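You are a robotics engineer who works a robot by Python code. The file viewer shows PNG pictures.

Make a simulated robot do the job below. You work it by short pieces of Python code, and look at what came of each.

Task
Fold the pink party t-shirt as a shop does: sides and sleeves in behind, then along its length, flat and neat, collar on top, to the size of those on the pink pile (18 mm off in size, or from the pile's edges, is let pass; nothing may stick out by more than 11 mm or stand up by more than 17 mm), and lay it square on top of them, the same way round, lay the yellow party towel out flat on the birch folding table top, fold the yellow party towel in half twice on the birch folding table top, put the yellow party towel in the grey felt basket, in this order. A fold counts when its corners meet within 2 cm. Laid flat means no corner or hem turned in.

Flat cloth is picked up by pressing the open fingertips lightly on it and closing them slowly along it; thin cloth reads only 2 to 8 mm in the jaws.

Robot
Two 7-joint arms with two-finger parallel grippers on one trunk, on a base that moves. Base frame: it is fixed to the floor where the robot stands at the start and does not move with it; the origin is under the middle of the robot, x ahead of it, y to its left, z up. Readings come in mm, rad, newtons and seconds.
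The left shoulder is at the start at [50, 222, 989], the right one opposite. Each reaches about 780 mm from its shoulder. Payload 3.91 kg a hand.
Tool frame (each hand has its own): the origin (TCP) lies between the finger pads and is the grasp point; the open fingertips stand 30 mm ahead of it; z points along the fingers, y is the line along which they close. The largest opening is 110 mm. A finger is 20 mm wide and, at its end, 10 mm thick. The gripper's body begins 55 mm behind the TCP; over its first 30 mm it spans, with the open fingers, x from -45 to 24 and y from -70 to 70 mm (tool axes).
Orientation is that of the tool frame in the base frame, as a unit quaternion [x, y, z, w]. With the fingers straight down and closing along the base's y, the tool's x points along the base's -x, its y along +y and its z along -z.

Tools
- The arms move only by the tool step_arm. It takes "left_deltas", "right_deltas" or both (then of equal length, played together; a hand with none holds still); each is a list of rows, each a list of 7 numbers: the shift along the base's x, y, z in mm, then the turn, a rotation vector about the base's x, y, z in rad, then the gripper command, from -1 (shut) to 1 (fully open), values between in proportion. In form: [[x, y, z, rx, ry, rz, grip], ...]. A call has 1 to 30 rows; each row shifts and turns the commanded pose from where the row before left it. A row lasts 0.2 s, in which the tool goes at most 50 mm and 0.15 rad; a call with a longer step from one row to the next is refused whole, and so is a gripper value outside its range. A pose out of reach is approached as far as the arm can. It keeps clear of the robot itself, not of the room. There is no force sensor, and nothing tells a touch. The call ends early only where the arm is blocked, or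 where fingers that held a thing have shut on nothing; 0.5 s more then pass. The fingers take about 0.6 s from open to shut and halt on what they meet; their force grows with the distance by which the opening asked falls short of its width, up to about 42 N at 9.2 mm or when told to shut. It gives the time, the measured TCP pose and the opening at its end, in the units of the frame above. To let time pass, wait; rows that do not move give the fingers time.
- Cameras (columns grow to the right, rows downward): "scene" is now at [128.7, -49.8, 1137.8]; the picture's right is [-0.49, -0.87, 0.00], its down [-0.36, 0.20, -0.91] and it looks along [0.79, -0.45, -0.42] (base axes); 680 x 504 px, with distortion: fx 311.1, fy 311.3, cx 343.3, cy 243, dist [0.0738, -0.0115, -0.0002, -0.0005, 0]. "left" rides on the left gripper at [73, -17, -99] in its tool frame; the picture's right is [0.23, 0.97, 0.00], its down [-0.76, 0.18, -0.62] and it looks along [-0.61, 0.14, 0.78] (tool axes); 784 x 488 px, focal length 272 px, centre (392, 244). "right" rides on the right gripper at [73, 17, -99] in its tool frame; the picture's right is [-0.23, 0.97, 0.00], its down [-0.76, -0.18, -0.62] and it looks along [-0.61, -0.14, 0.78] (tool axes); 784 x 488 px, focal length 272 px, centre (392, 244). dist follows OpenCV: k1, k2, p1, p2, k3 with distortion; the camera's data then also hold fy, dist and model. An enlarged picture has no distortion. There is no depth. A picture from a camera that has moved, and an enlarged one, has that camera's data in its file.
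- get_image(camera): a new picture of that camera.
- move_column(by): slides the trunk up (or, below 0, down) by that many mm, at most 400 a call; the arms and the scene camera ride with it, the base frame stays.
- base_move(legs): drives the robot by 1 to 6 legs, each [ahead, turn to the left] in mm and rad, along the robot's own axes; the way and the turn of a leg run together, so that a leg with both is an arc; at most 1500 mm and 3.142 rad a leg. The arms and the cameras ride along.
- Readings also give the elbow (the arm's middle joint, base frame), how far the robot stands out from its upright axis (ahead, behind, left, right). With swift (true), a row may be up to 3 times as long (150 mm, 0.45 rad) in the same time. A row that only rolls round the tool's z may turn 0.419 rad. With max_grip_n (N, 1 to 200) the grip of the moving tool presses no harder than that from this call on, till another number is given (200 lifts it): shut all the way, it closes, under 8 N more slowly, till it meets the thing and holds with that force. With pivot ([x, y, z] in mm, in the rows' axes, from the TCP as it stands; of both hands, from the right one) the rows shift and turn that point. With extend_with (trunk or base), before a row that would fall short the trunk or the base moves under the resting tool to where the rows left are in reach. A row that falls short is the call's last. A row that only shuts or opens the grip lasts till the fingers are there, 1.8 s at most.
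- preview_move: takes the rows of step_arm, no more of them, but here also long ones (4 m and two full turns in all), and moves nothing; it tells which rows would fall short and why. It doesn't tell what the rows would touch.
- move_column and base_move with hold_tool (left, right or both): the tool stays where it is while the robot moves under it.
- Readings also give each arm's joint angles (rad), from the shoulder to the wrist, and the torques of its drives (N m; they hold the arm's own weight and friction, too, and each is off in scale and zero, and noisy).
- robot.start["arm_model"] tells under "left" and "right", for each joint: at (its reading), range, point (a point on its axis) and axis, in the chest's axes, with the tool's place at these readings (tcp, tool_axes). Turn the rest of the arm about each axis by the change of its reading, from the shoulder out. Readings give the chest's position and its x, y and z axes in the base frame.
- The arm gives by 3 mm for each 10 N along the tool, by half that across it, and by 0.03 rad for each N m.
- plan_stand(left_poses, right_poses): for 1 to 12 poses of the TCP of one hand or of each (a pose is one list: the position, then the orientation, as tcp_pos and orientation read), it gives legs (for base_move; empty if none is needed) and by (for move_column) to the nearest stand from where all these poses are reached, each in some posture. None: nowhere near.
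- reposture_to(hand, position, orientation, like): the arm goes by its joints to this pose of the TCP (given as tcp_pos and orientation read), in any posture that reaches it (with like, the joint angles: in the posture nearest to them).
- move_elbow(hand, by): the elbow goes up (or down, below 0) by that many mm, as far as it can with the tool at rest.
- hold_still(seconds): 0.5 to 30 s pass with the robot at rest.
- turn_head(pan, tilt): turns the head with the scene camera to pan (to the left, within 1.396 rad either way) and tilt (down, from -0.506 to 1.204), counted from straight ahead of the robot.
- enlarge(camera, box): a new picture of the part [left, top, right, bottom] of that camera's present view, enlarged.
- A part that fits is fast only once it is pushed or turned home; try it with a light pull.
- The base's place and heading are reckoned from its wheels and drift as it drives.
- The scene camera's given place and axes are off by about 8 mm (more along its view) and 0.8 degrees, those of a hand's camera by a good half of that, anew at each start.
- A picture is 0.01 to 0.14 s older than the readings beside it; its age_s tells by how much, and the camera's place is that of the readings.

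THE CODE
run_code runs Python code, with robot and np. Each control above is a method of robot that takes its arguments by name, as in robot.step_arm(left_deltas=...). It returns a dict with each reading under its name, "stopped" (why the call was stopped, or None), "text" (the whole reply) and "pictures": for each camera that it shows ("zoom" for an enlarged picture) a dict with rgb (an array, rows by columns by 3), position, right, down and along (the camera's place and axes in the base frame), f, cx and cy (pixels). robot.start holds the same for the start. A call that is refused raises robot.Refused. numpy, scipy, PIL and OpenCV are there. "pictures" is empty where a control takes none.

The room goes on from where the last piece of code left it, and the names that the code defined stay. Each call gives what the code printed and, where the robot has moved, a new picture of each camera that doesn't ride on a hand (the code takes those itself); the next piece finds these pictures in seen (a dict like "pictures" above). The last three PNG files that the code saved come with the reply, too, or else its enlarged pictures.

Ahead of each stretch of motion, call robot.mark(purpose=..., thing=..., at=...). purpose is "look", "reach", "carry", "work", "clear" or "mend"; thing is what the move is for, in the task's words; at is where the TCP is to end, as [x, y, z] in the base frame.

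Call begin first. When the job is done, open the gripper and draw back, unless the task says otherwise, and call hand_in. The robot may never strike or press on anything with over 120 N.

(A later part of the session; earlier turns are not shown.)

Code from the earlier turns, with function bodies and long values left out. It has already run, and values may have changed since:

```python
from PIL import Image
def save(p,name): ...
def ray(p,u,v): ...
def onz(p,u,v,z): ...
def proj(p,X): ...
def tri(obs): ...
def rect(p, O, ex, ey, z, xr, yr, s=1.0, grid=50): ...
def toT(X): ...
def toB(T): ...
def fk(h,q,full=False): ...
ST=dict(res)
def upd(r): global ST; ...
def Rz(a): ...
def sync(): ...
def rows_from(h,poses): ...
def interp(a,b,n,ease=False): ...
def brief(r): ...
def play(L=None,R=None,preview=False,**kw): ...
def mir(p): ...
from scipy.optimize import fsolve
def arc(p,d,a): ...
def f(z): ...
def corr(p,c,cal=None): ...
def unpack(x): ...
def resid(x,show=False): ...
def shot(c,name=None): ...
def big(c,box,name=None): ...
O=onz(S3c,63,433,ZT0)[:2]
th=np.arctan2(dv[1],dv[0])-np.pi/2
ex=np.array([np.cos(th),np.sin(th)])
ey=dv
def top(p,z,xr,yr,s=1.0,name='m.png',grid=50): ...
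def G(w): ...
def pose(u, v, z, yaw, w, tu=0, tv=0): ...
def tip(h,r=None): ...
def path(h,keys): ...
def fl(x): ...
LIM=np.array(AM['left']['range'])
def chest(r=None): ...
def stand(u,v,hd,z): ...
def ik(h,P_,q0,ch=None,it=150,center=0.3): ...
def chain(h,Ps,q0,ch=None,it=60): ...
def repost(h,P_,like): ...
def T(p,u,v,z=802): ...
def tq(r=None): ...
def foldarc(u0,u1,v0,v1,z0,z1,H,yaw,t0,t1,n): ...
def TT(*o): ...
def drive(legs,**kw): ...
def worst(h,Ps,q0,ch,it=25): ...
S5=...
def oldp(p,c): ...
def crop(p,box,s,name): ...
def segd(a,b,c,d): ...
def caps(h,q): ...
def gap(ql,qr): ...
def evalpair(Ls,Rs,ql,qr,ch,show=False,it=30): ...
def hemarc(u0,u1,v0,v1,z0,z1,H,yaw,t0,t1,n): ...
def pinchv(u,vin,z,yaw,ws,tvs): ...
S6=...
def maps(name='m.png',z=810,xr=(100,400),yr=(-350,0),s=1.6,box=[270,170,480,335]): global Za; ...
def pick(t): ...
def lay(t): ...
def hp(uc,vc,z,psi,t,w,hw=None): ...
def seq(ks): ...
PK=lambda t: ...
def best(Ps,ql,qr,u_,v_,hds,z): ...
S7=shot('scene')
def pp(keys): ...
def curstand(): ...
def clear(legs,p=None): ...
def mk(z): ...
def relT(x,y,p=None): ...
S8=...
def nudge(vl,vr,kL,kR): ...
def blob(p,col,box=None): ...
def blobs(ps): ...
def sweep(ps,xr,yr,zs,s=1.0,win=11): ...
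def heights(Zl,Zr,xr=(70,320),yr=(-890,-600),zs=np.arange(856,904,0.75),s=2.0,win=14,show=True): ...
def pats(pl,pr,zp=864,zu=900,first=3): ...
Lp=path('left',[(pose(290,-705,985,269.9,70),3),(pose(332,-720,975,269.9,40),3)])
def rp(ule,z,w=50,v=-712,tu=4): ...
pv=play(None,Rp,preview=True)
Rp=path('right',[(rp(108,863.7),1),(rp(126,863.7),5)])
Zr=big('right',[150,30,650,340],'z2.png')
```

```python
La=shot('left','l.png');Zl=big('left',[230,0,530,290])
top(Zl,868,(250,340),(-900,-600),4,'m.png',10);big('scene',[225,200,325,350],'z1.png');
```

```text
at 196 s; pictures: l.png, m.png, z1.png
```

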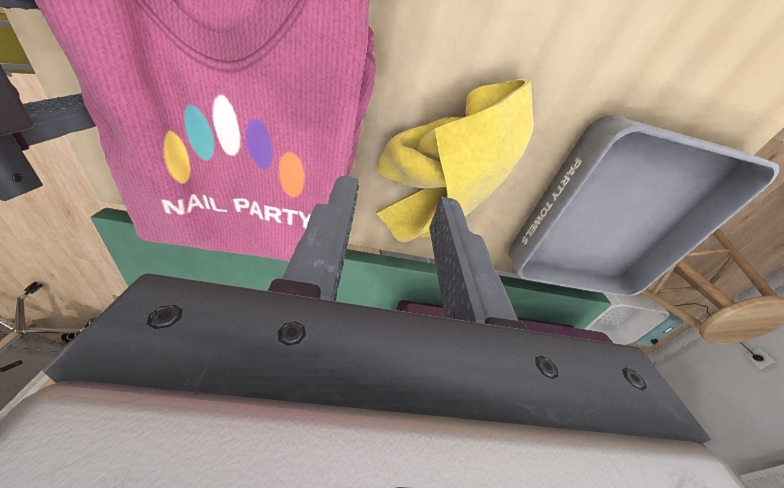

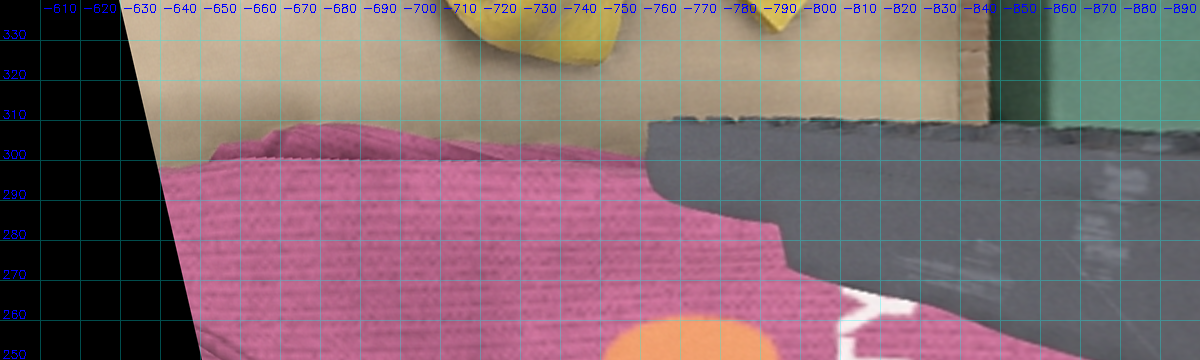

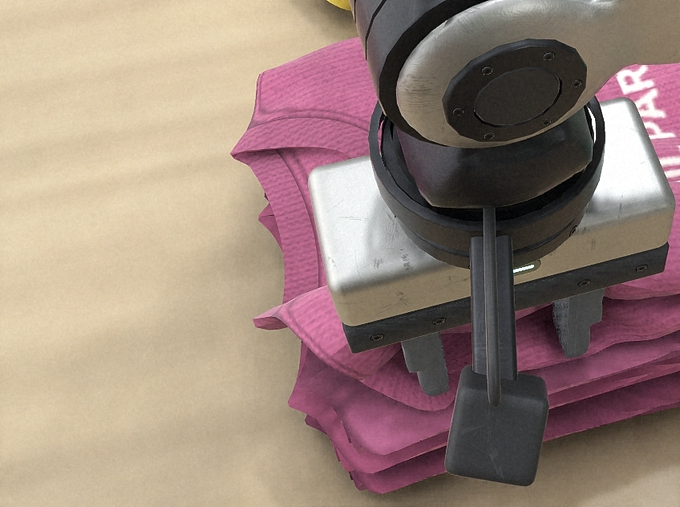

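```python
Rp=path('right',[(rp(97,864),6),(rp(97,872),1),(rp(121,872),4),(rp(121,864.5),2),(rp(121.3,864.5),1)])
r=play(None,Rp);tq();Zr=big('right',[150,30,650,340],'z1.png');i1=rect(Zr,O,ex,ey,862,(50,150),(-900,-600),4,10)
Rp=path('right',[(rp(137,864.5),5)])
r=play(None,Rp);tq();Zr=big('right',[150,30,650,340],'z2.png');i2=rect(Zr,O,ex,ey,862,(50,150),(-900,-600),4,10)
Image.fromarray(np.vstack([i1,i2])).save('m.png')
```

```text
err right [-1.56  0.88  1.97] [ 0. -0. -0.]
t 198.7 stopped None
  left [666.1, -760.0, 1006.4] w 40.0 q [1.827, 0.028, -1.946, 0.951, 1.993, -1.429, -0.583] elb [559.0, -493.0, 1227.0]
  right [451.3, -693.3, 896.4] w 48.5 q [1.532, 0.323, -1.794, 2.053, 1.358, -1.381, 1.618] elb [355.0, -960.0, 1143.0]
  chest [162.5, -552.3, 1158.8] base [162.4, -558.1, -0.404]
  tips [ 332.42 -719.76  976.4 ] [ 109.58 -711.52  866.47] 
  tq [14.92, 1.81, 4.63, -2.62, 0.1, 0.0, 0.0] [9.99, -0.3, 4.27, 0.72, 0.04, -0.05, 0.15]
 err right [-2.91  1.29  1.87] [0. 0. 0.]
t 199.9 stopped None
  left [666.2, -759.9, 1006.2] w 40.0 q [1.827, 0.028, -1.946, 0.951, 1.993, -1.429, -0.583] elb [559.0, -493.0, 1227.0]
  right [465.1, -697.0, 896.3] w 48.5 q [1.532, 0.319, -1.787, 2.0, 1.374, -1.377, 1.566] elb [355.0, -960.0, 1143.0]
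  chest [162.6, -552.2, 1158.6] base [162.4, -558.1, -0.404]
  tips [ 332.41 -719.64  976.2 ] [ 123.75 -711.49  866.37] 
  tq [15.35, 1.96, 4.64, -2.73, 0.12, -0.07, -0.01] [10.36, -0.23, 4.33, -0.33, -0.4, -0.08, 0.08]
at 200 s; pictures: scene, z1.png, z2.png, m.png
```

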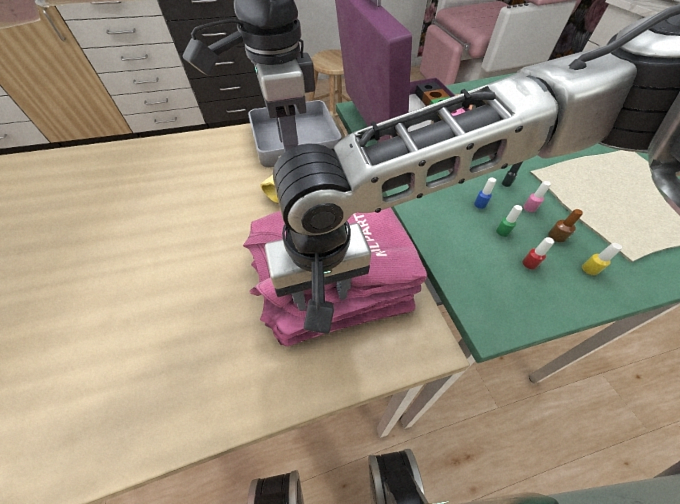

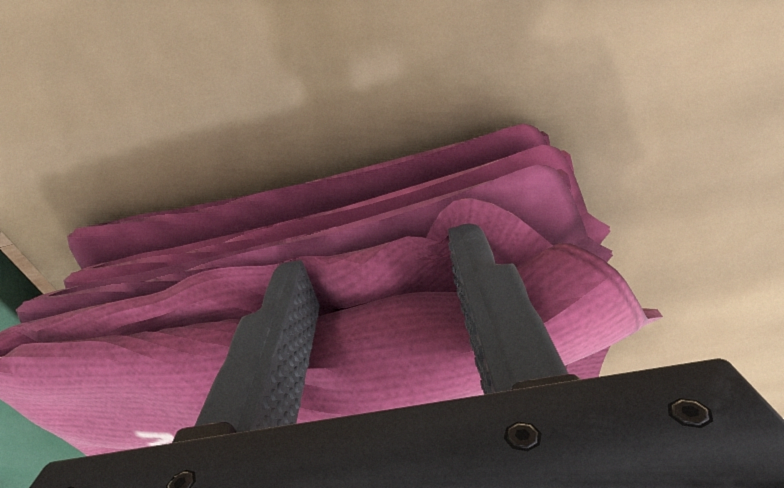

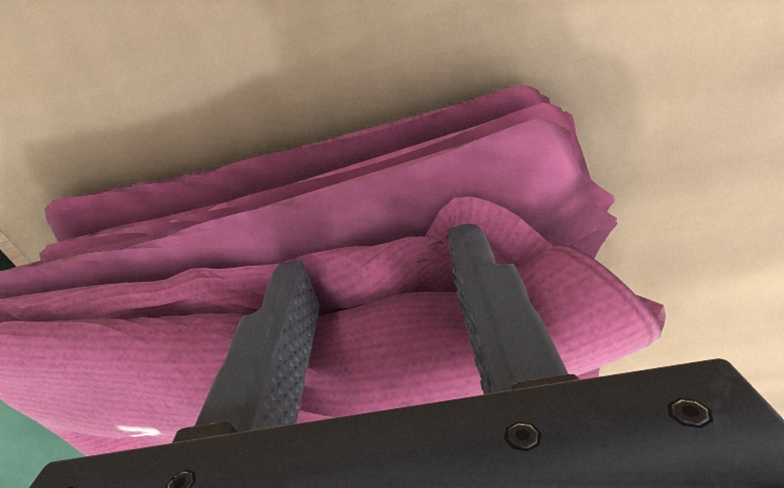

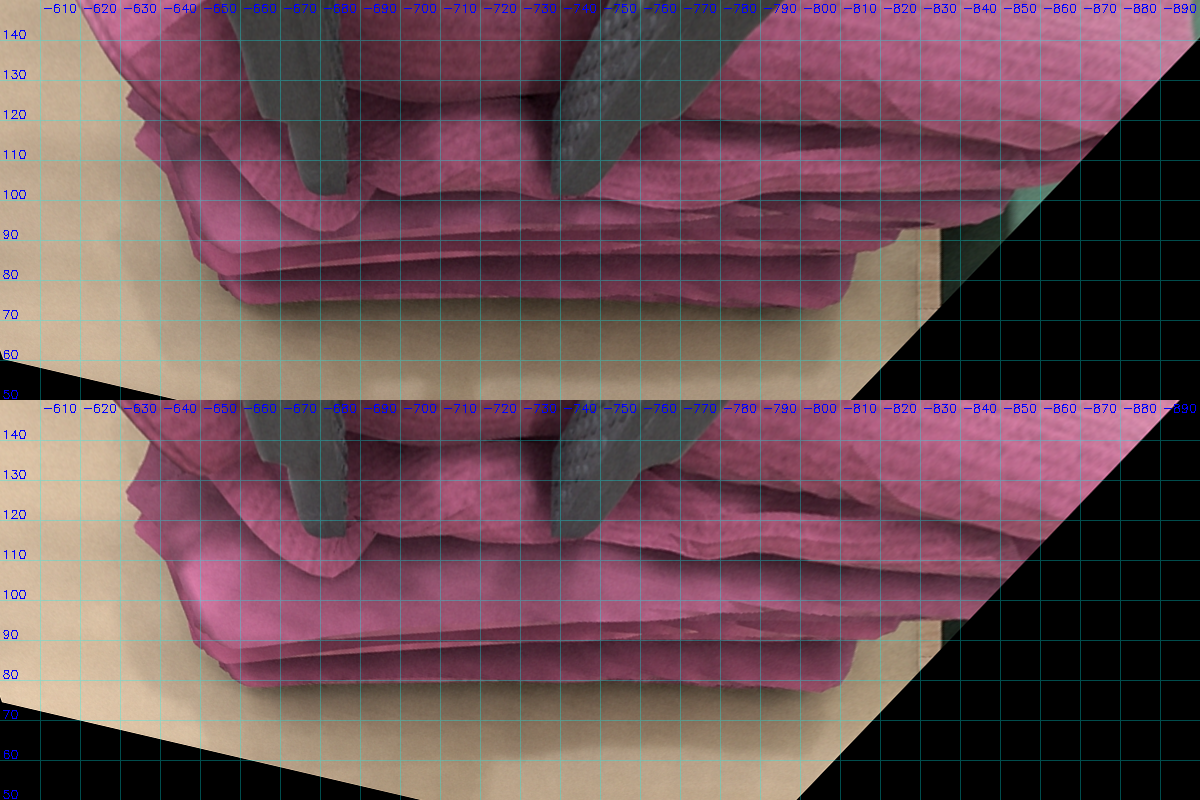

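```python
import inspect
print(tip('left'),tip('right'))
```

```text
[ 332.41 -719.64  976.2 ] [ 123.75 -711.49  866.37]
at 200 s; pictures: none, as the robot has not moved
```

```python
S=shot('scene','s.png');Lp=shot('left','l.png');Rp=shot('right','r.png')
```

```text
at 200 s; pictures: s.png, l.png, r.png
```

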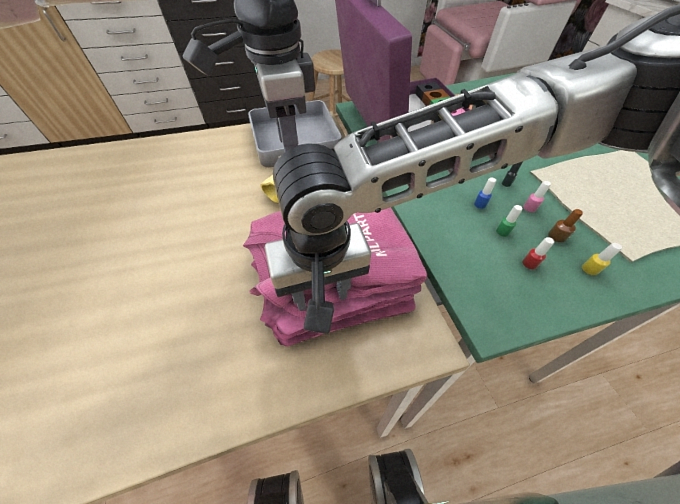

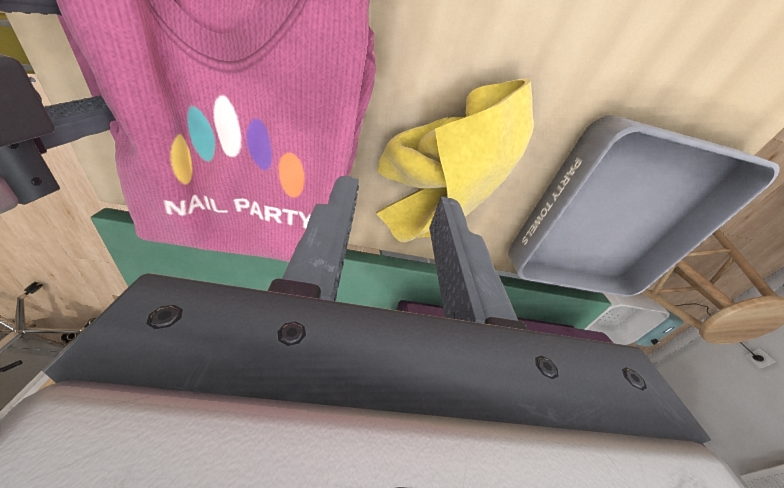

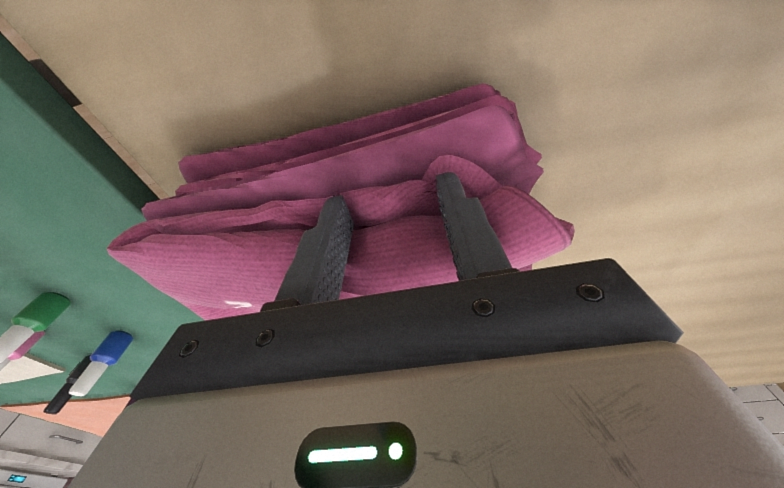

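```python
import time
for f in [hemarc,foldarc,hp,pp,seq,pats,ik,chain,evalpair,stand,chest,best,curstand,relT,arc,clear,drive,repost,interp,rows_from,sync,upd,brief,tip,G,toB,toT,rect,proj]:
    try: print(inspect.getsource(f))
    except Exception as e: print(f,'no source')
for h in ('left','right'):
    m=robot.start['arm_model'][h]
    print(h,m)
print({k:v for k,v in ST.items() if k not in('text','pictures')})
```

```text
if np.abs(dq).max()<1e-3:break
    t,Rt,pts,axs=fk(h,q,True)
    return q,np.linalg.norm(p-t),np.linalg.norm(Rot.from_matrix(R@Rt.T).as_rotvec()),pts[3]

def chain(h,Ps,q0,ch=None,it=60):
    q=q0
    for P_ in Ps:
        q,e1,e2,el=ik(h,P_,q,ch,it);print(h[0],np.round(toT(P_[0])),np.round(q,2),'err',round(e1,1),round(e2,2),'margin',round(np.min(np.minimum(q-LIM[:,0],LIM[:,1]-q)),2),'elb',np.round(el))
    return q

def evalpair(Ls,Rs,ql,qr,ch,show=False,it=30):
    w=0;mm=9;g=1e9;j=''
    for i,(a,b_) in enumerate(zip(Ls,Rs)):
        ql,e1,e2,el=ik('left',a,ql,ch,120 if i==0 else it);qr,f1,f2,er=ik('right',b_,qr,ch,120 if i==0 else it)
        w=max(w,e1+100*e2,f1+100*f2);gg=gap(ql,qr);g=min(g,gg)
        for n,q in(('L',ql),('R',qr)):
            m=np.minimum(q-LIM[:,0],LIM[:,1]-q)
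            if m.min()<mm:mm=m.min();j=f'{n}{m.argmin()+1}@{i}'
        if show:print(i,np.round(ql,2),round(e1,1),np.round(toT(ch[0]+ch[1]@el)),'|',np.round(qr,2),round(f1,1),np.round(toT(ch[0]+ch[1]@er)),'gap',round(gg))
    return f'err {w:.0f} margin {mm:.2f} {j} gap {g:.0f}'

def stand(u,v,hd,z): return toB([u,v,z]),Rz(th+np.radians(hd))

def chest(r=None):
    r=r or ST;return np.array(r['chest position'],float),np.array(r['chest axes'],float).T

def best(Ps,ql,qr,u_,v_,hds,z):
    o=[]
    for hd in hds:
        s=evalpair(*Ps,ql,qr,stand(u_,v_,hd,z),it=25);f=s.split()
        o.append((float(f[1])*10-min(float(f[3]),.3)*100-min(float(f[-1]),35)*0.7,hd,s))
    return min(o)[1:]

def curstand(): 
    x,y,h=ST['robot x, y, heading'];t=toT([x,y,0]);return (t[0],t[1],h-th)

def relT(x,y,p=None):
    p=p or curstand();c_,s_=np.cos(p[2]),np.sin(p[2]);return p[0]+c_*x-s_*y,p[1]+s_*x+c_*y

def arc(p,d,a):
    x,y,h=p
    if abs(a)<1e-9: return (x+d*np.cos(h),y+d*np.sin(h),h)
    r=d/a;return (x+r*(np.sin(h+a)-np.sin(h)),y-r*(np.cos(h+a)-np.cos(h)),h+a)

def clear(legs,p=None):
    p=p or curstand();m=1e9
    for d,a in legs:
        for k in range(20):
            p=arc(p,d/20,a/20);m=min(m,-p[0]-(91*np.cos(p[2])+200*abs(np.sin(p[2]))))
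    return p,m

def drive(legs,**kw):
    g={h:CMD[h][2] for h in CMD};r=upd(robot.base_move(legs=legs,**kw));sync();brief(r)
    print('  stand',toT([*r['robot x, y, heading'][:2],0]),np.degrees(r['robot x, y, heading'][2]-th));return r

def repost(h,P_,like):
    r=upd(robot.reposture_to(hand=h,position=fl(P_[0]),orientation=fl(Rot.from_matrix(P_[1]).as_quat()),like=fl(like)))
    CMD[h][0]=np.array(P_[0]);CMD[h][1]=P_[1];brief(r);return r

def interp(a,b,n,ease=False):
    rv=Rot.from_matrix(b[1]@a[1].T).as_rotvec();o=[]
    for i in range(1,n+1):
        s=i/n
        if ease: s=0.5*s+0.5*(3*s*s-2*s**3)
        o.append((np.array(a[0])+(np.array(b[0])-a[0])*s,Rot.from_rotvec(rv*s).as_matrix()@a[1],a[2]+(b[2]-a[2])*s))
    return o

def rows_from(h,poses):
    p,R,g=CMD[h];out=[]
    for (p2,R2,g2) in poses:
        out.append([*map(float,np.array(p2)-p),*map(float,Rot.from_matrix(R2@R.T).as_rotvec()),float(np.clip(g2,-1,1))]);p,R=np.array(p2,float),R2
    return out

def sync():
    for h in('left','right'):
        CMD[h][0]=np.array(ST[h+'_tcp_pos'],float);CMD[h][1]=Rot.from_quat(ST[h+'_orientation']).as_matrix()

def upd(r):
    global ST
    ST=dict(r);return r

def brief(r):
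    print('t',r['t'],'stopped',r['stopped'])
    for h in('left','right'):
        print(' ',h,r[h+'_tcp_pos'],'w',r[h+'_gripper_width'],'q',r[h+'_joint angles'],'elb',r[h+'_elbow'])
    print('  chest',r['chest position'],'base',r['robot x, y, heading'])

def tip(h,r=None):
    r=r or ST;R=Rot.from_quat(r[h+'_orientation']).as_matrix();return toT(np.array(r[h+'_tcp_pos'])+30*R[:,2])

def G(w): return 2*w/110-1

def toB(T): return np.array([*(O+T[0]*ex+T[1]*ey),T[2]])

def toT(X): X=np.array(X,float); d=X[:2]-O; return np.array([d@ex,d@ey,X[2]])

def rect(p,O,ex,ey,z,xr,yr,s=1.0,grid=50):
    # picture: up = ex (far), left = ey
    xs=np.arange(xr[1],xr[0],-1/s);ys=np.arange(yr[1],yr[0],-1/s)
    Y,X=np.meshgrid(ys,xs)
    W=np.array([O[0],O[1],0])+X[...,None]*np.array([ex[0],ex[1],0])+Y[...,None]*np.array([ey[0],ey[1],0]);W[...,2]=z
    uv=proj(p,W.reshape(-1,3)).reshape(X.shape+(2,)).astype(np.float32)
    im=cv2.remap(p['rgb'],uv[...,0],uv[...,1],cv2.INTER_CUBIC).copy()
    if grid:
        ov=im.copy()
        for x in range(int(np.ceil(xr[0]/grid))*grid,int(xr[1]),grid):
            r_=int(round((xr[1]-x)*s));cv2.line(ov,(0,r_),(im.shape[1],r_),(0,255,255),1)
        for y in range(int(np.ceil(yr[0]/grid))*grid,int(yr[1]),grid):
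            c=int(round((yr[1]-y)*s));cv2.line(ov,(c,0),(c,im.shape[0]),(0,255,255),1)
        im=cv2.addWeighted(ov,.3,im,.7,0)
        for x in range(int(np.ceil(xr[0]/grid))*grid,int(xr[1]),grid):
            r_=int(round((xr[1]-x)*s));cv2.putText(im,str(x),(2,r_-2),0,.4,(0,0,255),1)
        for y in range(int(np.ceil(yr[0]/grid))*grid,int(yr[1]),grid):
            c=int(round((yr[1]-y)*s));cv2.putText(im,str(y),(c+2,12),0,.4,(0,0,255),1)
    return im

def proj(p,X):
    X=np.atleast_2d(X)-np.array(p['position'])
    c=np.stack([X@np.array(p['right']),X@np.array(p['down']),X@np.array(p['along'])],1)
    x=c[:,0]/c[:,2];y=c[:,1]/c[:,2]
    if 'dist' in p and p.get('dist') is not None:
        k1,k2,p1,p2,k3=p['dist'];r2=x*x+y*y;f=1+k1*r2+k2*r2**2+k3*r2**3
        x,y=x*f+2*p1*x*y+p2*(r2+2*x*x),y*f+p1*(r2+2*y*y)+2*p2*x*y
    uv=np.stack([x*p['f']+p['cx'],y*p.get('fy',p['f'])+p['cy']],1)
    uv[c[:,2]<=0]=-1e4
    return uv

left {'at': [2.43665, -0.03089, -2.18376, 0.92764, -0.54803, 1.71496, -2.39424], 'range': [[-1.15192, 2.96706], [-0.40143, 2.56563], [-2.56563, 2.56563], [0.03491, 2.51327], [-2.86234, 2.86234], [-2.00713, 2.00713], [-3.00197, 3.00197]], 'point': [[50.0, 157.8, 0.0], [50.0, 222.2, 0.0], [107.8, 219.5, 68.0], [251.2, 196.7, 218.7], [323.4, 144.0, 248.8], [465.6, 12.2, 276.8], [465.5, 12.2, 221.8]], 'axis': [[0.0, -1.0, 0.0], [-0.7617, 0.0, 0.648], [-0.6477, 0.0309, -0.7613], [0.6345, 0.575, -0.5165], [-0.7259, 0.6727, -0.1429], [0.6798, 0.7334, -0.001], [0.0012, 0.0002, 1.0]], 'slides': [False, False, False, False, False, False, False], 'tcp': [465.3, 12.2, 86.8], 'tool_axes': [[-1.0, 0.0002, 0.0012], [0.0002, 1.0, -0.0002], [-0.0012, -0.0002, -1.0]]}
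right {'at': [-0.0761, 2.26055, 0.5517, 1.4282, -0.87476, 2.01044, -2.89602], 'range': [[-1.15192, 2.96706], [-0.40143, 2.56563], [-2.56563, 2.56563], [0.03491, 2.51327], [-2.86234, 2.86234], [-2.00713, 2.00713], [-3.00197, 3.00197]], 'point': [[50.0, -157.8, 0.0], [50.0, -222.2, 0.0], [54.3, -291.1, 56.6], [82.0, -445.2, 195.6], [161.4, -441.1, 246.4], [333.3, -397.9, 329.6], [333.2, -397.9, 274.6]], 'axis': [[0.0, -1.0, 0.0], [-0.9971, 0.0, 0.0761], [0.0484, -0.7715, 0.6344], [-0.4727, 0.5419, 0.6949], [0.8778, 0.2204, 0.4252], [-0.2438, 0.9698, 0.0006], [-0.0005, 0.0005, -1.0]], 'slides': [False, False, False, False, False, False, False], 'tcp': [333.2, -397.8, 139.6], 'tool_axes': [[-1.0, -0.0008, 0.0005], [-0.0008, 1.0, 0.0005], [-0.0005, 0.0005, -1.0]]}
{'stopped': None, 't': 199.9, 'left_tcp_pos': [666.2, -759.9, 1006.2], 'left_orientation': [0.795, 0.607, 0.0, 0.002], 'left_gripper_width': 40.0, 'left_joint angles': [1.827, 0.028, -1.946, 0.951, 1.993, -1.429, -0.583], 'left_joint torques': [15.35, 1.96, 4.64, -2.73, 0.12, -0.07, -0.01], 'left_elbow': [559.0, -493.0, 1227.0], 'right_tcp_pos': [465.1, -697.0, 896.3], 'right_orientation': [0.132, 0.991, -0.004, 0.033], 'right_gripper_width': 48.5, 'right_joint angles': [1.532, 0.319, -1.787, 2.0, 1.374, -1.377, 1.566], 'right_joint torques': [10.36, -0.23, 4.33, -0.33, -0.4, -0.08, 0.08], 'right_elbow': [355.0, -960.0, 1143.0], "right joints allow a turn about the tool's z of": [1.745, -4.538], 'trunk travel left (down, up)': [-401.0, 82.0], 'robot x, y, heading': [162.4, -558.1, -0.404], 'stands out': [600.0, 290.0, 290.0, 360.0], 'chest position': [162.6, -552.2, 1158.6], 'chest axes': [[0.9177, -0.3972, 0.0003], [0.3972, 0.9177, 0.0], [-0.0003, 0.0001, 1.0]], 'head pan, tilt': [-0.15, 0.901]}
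at 200 s; pictures: none, as the robot has not moved
```

```python
ims_=[]
for nm in ['S2c','S5','S6','S7','S8','L5','Zc']:
    p=globals()[nm];print(nm,type(p),p['rgb'].shape if isinstance(p,dict) and 'rgb' in p else None)
a=[rect(globals()[nm],O,ex,ey,803,(-20,730),(-700,20),0.7,50) for nm in ['S2c','S5','S6','S7']]
Image.fromarray(np.vstack([np.hstack(a[:2]),np.hstack(a[2:])])).save('m.png')
Image.fromarray(np.vstack([np.hstack([S5['rgb'],S6['rgb']]),np.hstack([S7['rgb'],S8['rgb']])])).save('m2.png')
```

```text
S2c <class 'dict'> (504, 680, 3)
S5 <class 'dict'> (504, 680, 3)
S6 <class 'dict'> (507, 680, 3)
S7 <class 'dict'> (504, 680, 3)
S8 <class 'dict'> (504, 680, 3)
L5 <class 'dict'> (488, 784, 3)
Zc <class 'dict'> (507, 680, 3)
Traceback (most recent call last):
  File "code99", line 7, in <module>
    Image.fromarray(np.vstack([np.hstack([S5['rgb'],S6['rgb']]),np.hstack([S7['rgb'],S8['rgb']])])).save('m2.png')
                               ~~~~~~~~~^^^^^^^^^^^^^^^^^^^^^^^
ValueError: all the input array dimensions except for the concatenation axis must match exactly, but along dimension 0, the array at index 0 has size 504 and the array at index 1 has size 507
at 200 s; pictures: m.png
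```

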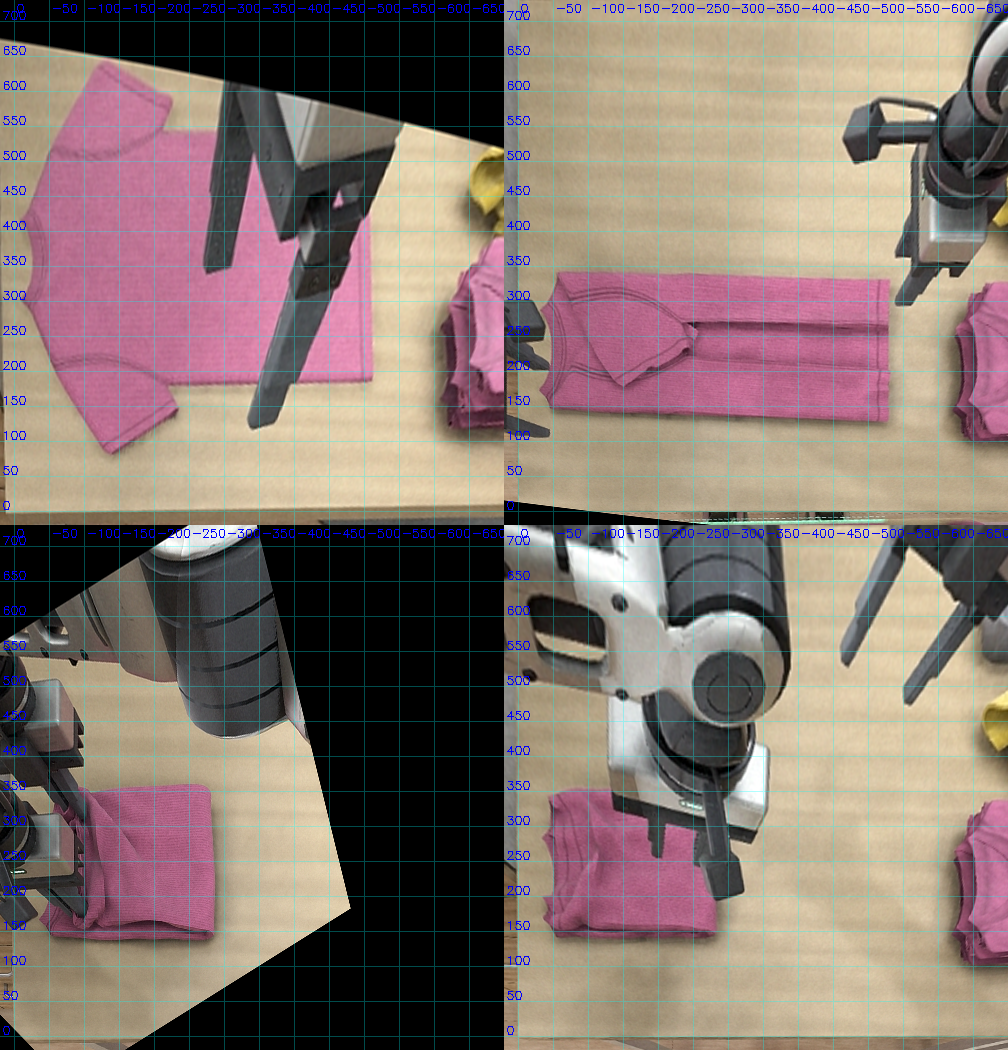

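```python
qL=np.array(ST['left_joint angles']);qR=np.array(ST['right_joint angles'])
HW=72
def flipq(q):
    q=np.array(q,float);w=lambda a:(a+np.pi)%(2*np.pi)-np.pi
    q[4]=w(q[4]+np.pi);q[5]=-q[5];q[6]=w(q[6]+np.pi);return np.clip(q,LIM[:,0],LIM[:,1])
def multi(h,P_,ch,n=14,seed=0):
    rg=np.random.default_rng(seed);out=[]
    for k in range(n):
        q0=np.array([rg.uniform(0.3,2.2),rg.uniform(0,1.2),rg.uniform(-2.2,0.5),rg.uniform(0.6,2),rg.uniform(-2.5,2.5),rg.uniform(-1.8,1.8),rg.uniform(-2.5,2.5)])
        q,e1,e2,el=ik(h,P_,q0,ch,100)
        if e1<2 and e2<0.02: out.append((np.min(np.minimum(q-LIM[:,0],LIM[:,1]-q)),q,el))
    return sorted(out,key=lambda a:-a[0])
t0=time.time()
for t_ in(-60,):
  Pl,Pr=hp(195,-622,868,0,t_,60)
  for st in [(-150,-600,0),(-200,-650,25),(-220,-750,45),(-200,-550,20),(-150,-450,0)]:
    ch=stand(*st,1150)
    print(t_,st)
    for h,P_ in(('left',Pl),('right',Pr)):
        o=multi(h,P_,ch,10)
        seen_=set()
        for m_,q,el in o:
            k=(q[5]>0)
            if k in seen_:continue
            seen_.add(k);print('   ',h,round(m_,2),np.round(q,2),np.round(toT(ch[0]+ch[1]@el)))
print(time.time()-t0)
```

```text
-60 (-150, -600, 0)
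    left 0.19 [ 0.54  0.89 -1.22  2.32 -2.11  0.58 -1.91] [  10. -158.  980.]
    left 0.05 [ 1.7   0.59 -2.51  2.32 -0.87 -0.4  -2.67] [ 153. -221. 1167.]
-60 (-200, -650, 25)
    left 0.68 [ 0.88  0.48 -1.35  1.83  1.72 -0.81  0.59] [-105. -230.  979.]
    left 0.47 [ 0.69  0.42 -1.13  1.83 -1.57  0.99 -2.54] [-125. -255.  941.]
-60 (-220, -750, 45)
    left 0.52 [ 0.91  0.11 -1.18  1.3   1.86 -1.29  0.18] [-183. -377.  973.]
    left 0.33 [ 1.59  0.01 -2.24  1.3   0.05  0.86  2.67] [-123. -355. 1143.]
-60 (-200, -550, 20)
    left 0.67 [ 1.07  0.31 -1.64  1.84 -1.65  0.49 -2.14] [ -15. -170. 1010.]
    left 0.67 [ 1.04  0.31 -1.61  1.84  1.47 -0.52  1.  ] [ -19. -171. 1003.]
    right 0.05 [ 1.61  0.09 -2.32  1.17 -1.34  1.95  1.37] [ 207. -651. 1147.]
    right 0.04 [ 1.6   0.1  -2.3   1.17  1.79 -1.96 -1.77] [ 208. -652. 1145.]
-60 (-150, -450, 0)
    left 0.38 [ 0.42  0.26 -1.16  2.07 -2.49  0.91 -1.77] [  26. -169.  886.]
    left 0.18 [ 1.75 -0.06 -2.38  2.07 -0.49 -0.62 -2.53] [ 194. -259. 1188.]
    right 0.09 [ 1.64 -0.06 -2.31  1.31 -1.46  1.91  1.33] [ 196. -639. 1156.]
    right 0.09 [ 1.63 -0.06 -2.3   1.31  1.67 -1.92 -1.81] [ 197. -641. 1155.]
1.3117749691009521
at 200 s; pictures: none, as the robot has not moved
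```

```python
t0=time.time()
qLn=np.array([1.04,0.31,-1.61,1.84,1.47,-0.52,1.]);qRn=np.array([1.6,0.1,-2.3,1.17,1.79,-1.96,-1.77])
res=[]
for t_ in(-45,-55,-65):
  best_=[]
  for v_ in range(-650,-250,50):
    for hd in(-15,0,10,20,30):
      u_=-(91*np.cos(np.radians(hd))+200*abs(np.sin(np.radians(hd))))-30
      for z_ in(1100,1170,1235):
        Pl,Pr=hp(195,-622,868,0,t_,60);ch=stand(u_,v_,hd,z_)
        a,e1,e2,_=ik('left',Pl,qLn,ch,60);b_,f1,f2,_=ik('right',Pr,qRn,ch,60)
        if e1+f1+100*(e2+f2)>3: continue
        m=min(np.min(np.minimum(q-LIM[:,0],LIM[:,1]-q)) for q in(a,b_))
        best_.append((round(m,2),round(gap(a,b_)),round(u_),v_,hd,z_,np.round(a,2),np.round(b_,2)))
  best_.sort(key=lambda x:-x[0]-0.005*min(x[1],30));print(t_,len(best_))
  for x in best_[:8]:print('  ',*x)
print(time.time()-t0)
```

```text
-45 88
   0.3 52 -170 -300 -15 1235 [ 0.69 -0.04 -1.37  1.5   0.46 -0.91  1.77] [ 1.37  0.14 -2.03  1.12  1.14 -1.7  -2.24]
   0.27 57 -170 -350 -15 1235 [ 0.62  0.11 -1.33  1.7   0.44 -0.95  1.74] [ 1.36  0.01 -2.04  1.05  1.19 -1.74 -2.2 ]
   0.27 54 -170 -300 -15 1170 [ 0.83 -0.04 -1.36  1.64  0.54 -1.05  1.86] [ 1.57  0.17 -2.1   1.27  1.31 -1.74 -2.22]
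   0.26 75 -154 -450 10 1235 [ 0.69  0.08 -1.52  1.75  0.7  -0.89  1.46] [ 1.45  0.34 -2.14  1.49  1.46 -1.75 -1.71]
   0.26 75 -121 -400 0 1235 [ 0.55  0.05 -1.46  1.79  0.45 -0.99  1.63] [ 1.46  0.29 -2.15  1.55  1.39 -1.75 -1.75]
   0.26 75 -154 -400 10 1235 [ 0.67 -0.08 -1.52  1.6   0.67 -0.9   1.47] [ 1.44  0.51 -2.12  1.59  1.36 -1.75 -1.74]
   0.26 75 -121 -350 0 1235 [ 0.58 -0.11 -1.48  1.61  0.44 -0.96  1.65] [ 1.45  0.45 -2.14  1.63  1.28 -1.75 -1.8 ]
   0.25 75 -209 -550 30 1235 [ 0.85  0.   -1.53  1.52  1.26 -0.87  0.86] [ 1.42  0.52 -2.09  1.39  1.55 -1.76 -1.66]
-55 88
   0.21 53 -170 -300 -15 1235 [ 0.57  0.02 -1.31  1.52  0.38 -0.7   1.7 ] [ 1.31  0.03 -2.08  0.99  1.06 -1.79 -2.23]
   0.19 75 -121 -350 0 1235 [ 0.49 -0.03 -1.45  1.62  0.42 -0.74  1.58] [ 1.43  0.31 -2.23  1.51  1.32 -1.82 -1.76]
   0.19 57 -170 -300 -15 1170 [ 0.67  0.02 -1.29  1.68  0.43 -0.88  1.79] [ 1.53  0.06 -2.18  1.19  1.26 -1.82 -2.18]
   0.19 75 -121 -300 0 1235 [ 0.53 -0.2  -1.48  1.42  0.41 -0.69  1.62] [ 1.42  0.47 -2.21  1.58  1.2  -1.82 -1.82]
   0.18 75 -184 -450 20 1235 [ 0.7  -0.02 -1.53  1.52  1.07 -0.66  1.05] [ 1.42  0.44 -2.2   1.42  1.47 -1.83 -1.68]
   0.18 75 -209 -450 30 1235 [ 0.7  -0.22 -1.53  1.28  1.29 -0.73  0.74] [ 1.39  0.7  -2.16  1.5   1.43 -1.83 -1.67]
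   0.18 75 -121 -400 0 1170 [ 0.57  0.11 -1.4   1.95  0.47 -0.93  1.66] [ 1.64  0.16 -2.29  1.58  1.59 -1.83 -1.71]
   0.18 75 -121 -400 0 1235 [ 0.46  0.14 -1.42  1.79  0.44 -0.75  1.55] [ 1.43  0.15 -2.24  1.42  1.43 -1.83 -1.72]
-65 69
   0.12 48 -170 -300 -15 1235 [ 0.46  0.05 -1.26  1.5   0.37 -0.46  1.61] [ 1.21 -0.07 -2.09  0.82  0.92 -1.88 -2.26]
   0.11 75 -209 -450 30 1235 [ 0.62 -0.19 -1.48  1.22  1.56 -0.66  0.41] [ 1.36  0.56 -2.25  1.36  1.48 -1.9  -1.66]
   0.11 75 -184 -400 20 1235 [ 0.61 -0.13 -1.52  1.33  1.29 -0.49  0.75] [ 1.37  0.47 -2.27  1.39  1.42 -1.9  -1.69]
   0.11 75 -154 -350 10 1235 [ 0.56 -0.11 -1.53  1.39  0.85 -0.42  1.2 ] [ 1.38  0.39 -2.29  1.42  1.34 -1.9  -1.72]
   0.11 75 -184 -350 20 1235 [ 0.57 -0.29 -1.53  1.15  1.27 -0.48  0.73] [ 1.36  0.62 -2.25  1.47  1.3  -1.9  -1.72]
   0.11 75 -121 -300 0 1235 [ 0.45 -0.14 -1.46  1.4   0.43 -0.45  1.53] [ 1.38  0.34 -2.3   1.46  1.24 -1.89 -1.77]
   0.11 75 -154 -300 10 1235 [ 0.55 -0.29 -1.54  1.19  0.87 -0.39  1.16] [ 1.37  0.55 -2.26  1.49  1.21 -1.89 -1.77]
   0.1 75 -154 -400 10 1235 [ 0.58  0.05 -1.52  1.56  0.88 -0.42  1.19] [ 1.38  0.24 -2.3   1.32  1.44 -1.91 -1.71]
5.225735425949097
at 200 s; pictures: none, as the robot has not moved
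```

```python
Zr=big('right',[380,70,620,290],'z1.png');Zl=big('left',[30,0,400,260],'z2.png');Zs=big('scene',[220,190,440,360],'z3.png')
print(toT([0,0,0]),np.degrees(th),curstand())
```

```text
[-509.6  -160.59    0.  ] -15.176884131462621 (np.float64(-206.7494036632215), np.float64(-656.7047219097416), np.float64(-0.13911340171229736))
at 200 s; pictures: z1.png, z2.png, z3.png
```

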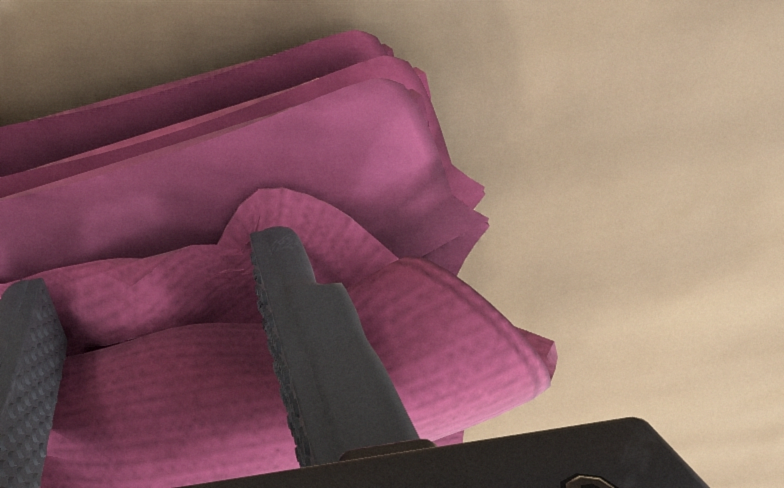

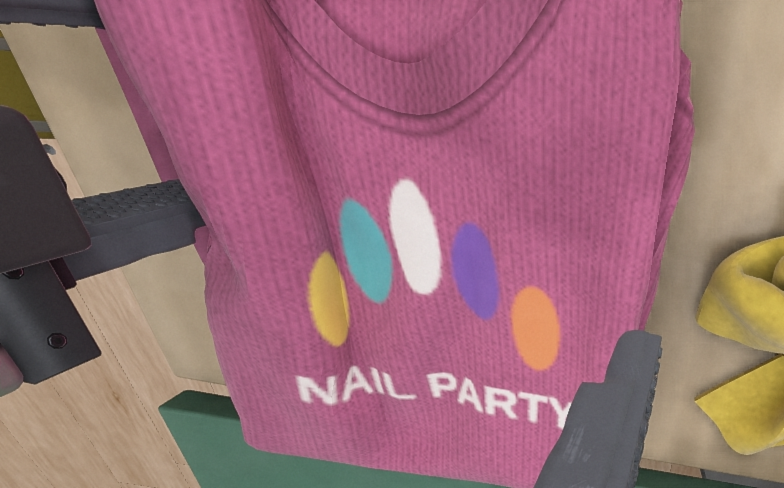

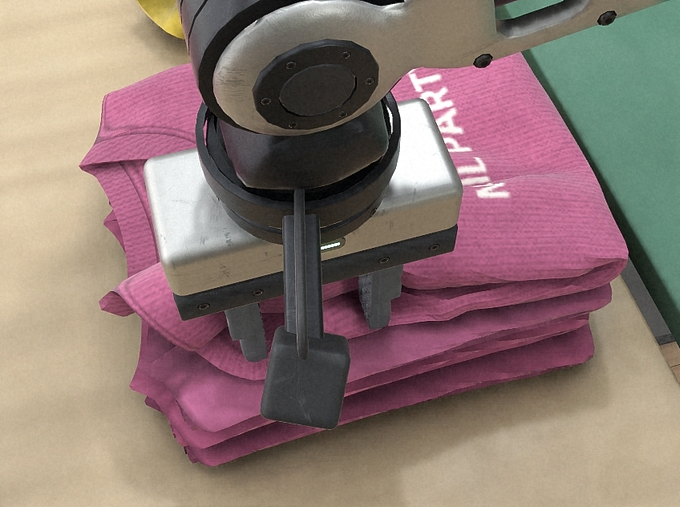

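```python
robot.mark(purpose='mend',thing='pink party t-shirt',at=fl(pose(264,-735,868,269.9,40)[0]))
L=path('left',[(pose(264,-735,885,269.9,40),5,1),(pose(264,-735,868.5,269.9,40),3)])
pv=play(L,None,preview=True)
if 'every row' in pv['text']:
    play(L,None);tq()
```

```text
every row is in reach
 err left [-0.03 -0.19  2.1 ] [-0.   -0.01  0.  ]
t 201.9 stopped None
  left [596.2, -757.1, 900.6] w 40.0 q [1.719, 0.049, -2.042, 1.272, 1.864, -1.178, -0.3] elb [568.0, -489.0, 1194.0]
  right [465.6, -697.1, 896.2] w 48.5 q [1.531, 0.319, -1.787, 1.997, 1.372, -1.375, 1.564] elb [355.0, -959.0, 1143.0]
  chest [162.3, -552.0, 1158.9] base [162.4, -558.1, -0.404]
  tips [ 264.2  -735.26  870.6 ] [ 124.26 -711.46  866.27] 
  tq [13.0, 1.46, 4.89, -1.26, 0.18, 0.15, 0.04] [9.85, 0.11, 4.24, -0.41, -0.41, -0.07, 0.06]
at 202 s; pictures: scene
```

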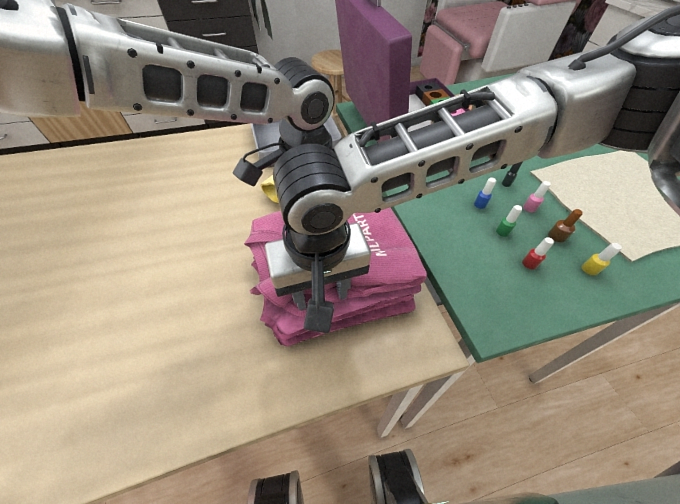

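```python
robot.mark(purpose='mend',thing='pink party t-shirt',at=fl(pose(264,-680,869,269.9,40)[0]))
L=path('left',[(pose(264,-680,869,269.9,40),8,1)])
R=path('right',[(pose(106,-660,864.5,0,50,tu=4),8,1)])
pv=play(L,R,preview=True)
if 'every row' in pv['text']:
    play(L,R);tq()
    Zr=big('right',[200,40,680,320],'z1.png');Zs=big('scene',[180,170,440,370],'z3.png')
```

```text
every row is in reach
 err left [ 0.37 -0.68  1.6 ] [-0.01 -0.    0.  ]
 err right [-1.46 -0.29  1.27] [-0.01 -0.   -0.  ]
t 203.8 stopped None
  left [611.0, -704.5, 900.6] w 40.0 q [1.77, 0.216, -2.086, 1.456, 1.84, -1.131, -0.3] elb [582.0, -441.0, 1207.0]
  right [459.9, -642.9, 895.7] w 49.0 q [1.525, 0.141, -1.782, 1.95, 1.375, -1.4, 1.695] elb [384.0, -915.0, 1140.0]
  chest [162.6, -552.3, 1158.1] base [162.4, -558.1, -0.404]
  tips [ 264.64 -680.71  870.6 ] [ 104.71 -660.8   865.78] 
  tq [13.25, 1.97, 4.22, -1.61, 0.01, -0.46, -0.06] [8.88, -0.97, 4.66, 0.41, 0.22, 0.32, 0.15]
at 204 s; pictures: scene, z1.png, z3.png
```

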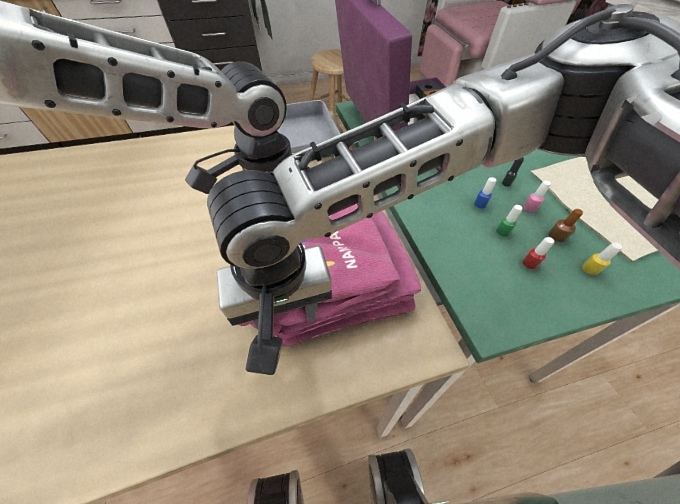

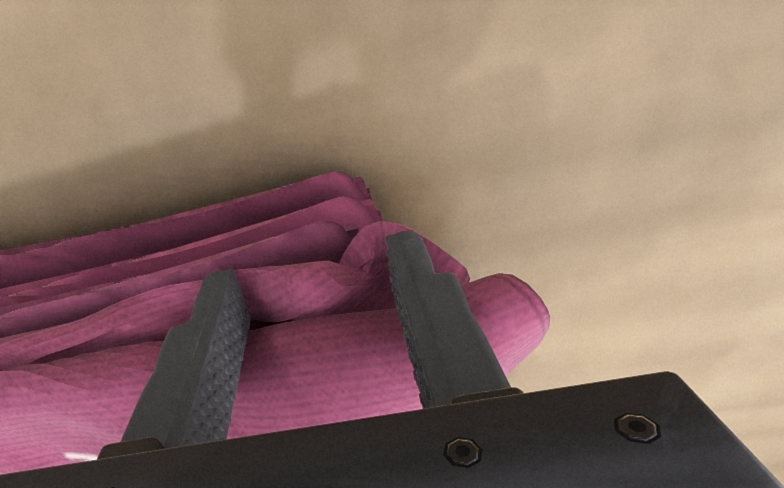

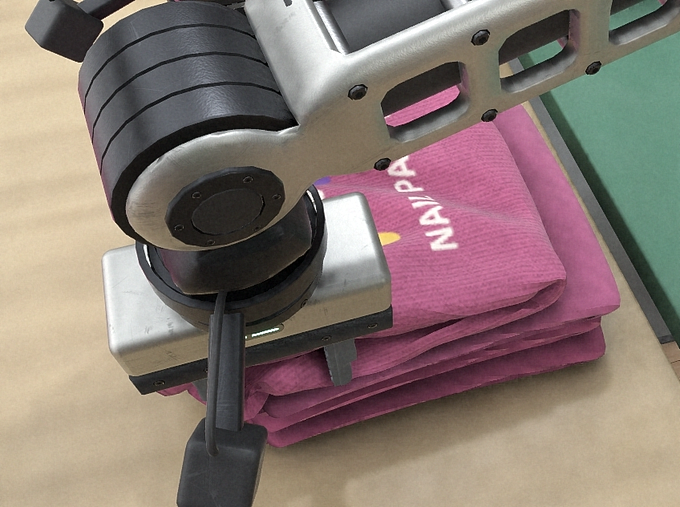

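```python
tgt=(-150,-400,np.radians(0))
def mk(x): return [[x[0],np.radians(70)-curstand()[2]],[x[1],0],[110,tgt[2]-np.radians(70)]]
x=fsolve(lambda x:np.array(clear(mk(x))[0][:2])-tgt[:2],[-120,250]);legs=[[float(a),float(b)] for a,b in mk(x)];print(legs,clear(legs))
robot.mark(purpose='mend',thing='pink party t-shirt',at=fl(toB([200,-400,980])))
r=upd(robot.move_column(by=76));sync();brief(r)
Zs=big('scene',[180,170,440,370],'z3.png');Zr=shot('right','z1.png');Zl=shot('left','z2.png')
```

```text
[[-161.1056202020533, 1.3608438781083279], [291.81348107992295, 0.0], [110.0, -1.2217304763960306]] ((np.float64(-150.0000000000003), np.float64(-399.9999999999993), np.float64(3.191891195797325e-16)), np.float64(7.307913853510229))
t 205.6 stopped None
  left [611.3, -703.5, 974.9] w 40.0 q [1.773, 0.213, -2.096, 1.456, 1.845, -1.124, -0.3] elb [582.0, -441.0, 1284.0]
  right [460.3, -642.1, 969.9] w 48.8 q [1.525, 0.14, -1.789, 1.946, 1.375, -1.388, 1.693] elb [384.0, -914.0, 1217.0]
  chest [163.1, -552.4, 1234.6] base [162.4, -558.1, -0.404]
at 206 s; pictures: scene, z3.png, z1.png, z2.png
```

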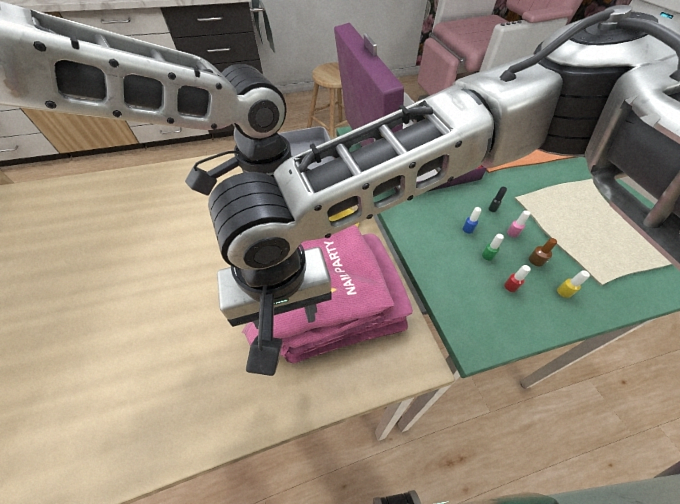

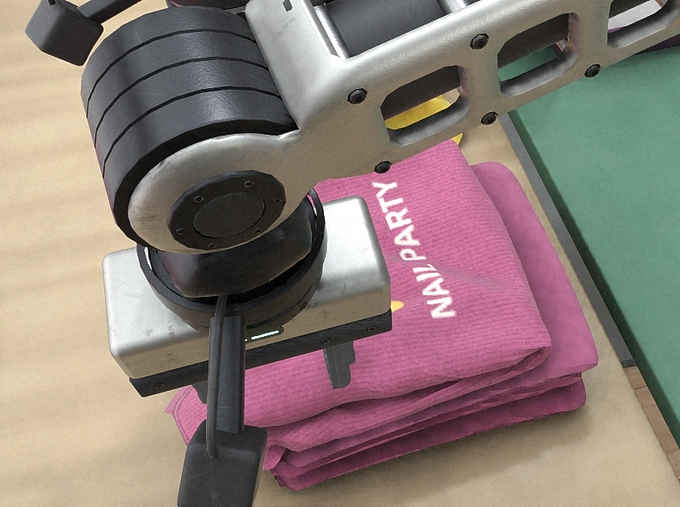

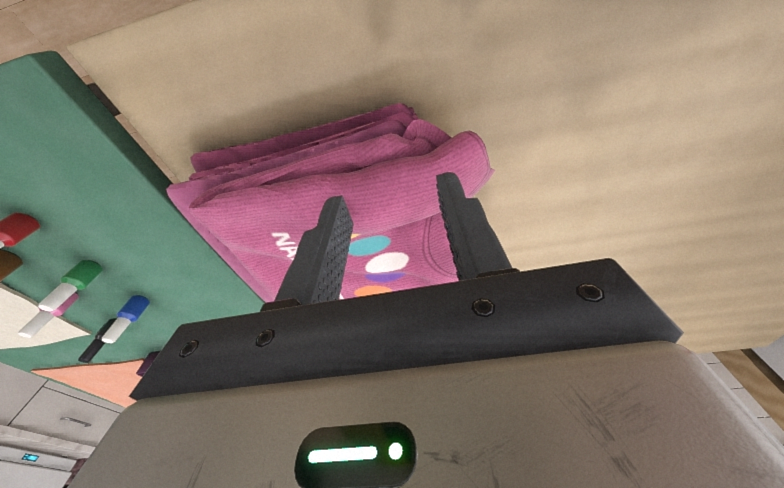

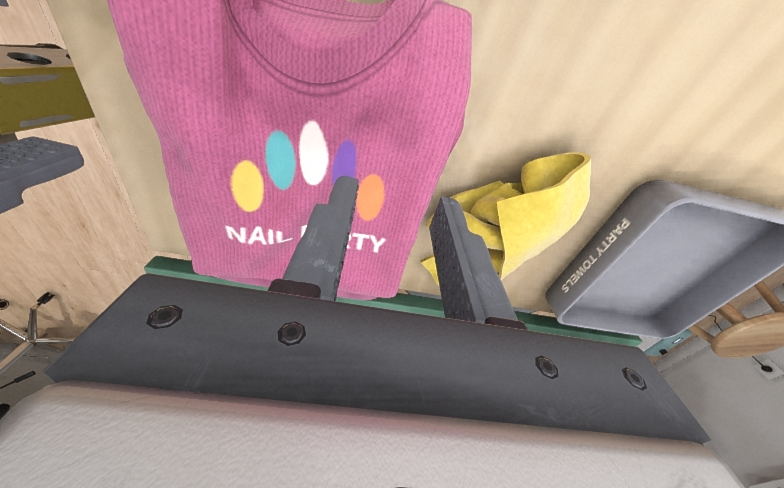

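```python
ims_=[rect(p,O,ex,ey,878,(50,340),(-890,-540),1.6,20) for p in (Zs,Zr,Zl)]
Image.fromarray(np.hstack(ims_)).save('m.png')
Zr2=big('right',[160,80,520,260],'z1.png');Zl2=big('left',[90,0,500,310],'z2.png')
```

```text
at 206 s; pictures: m.png, z1.png, z2.png
```

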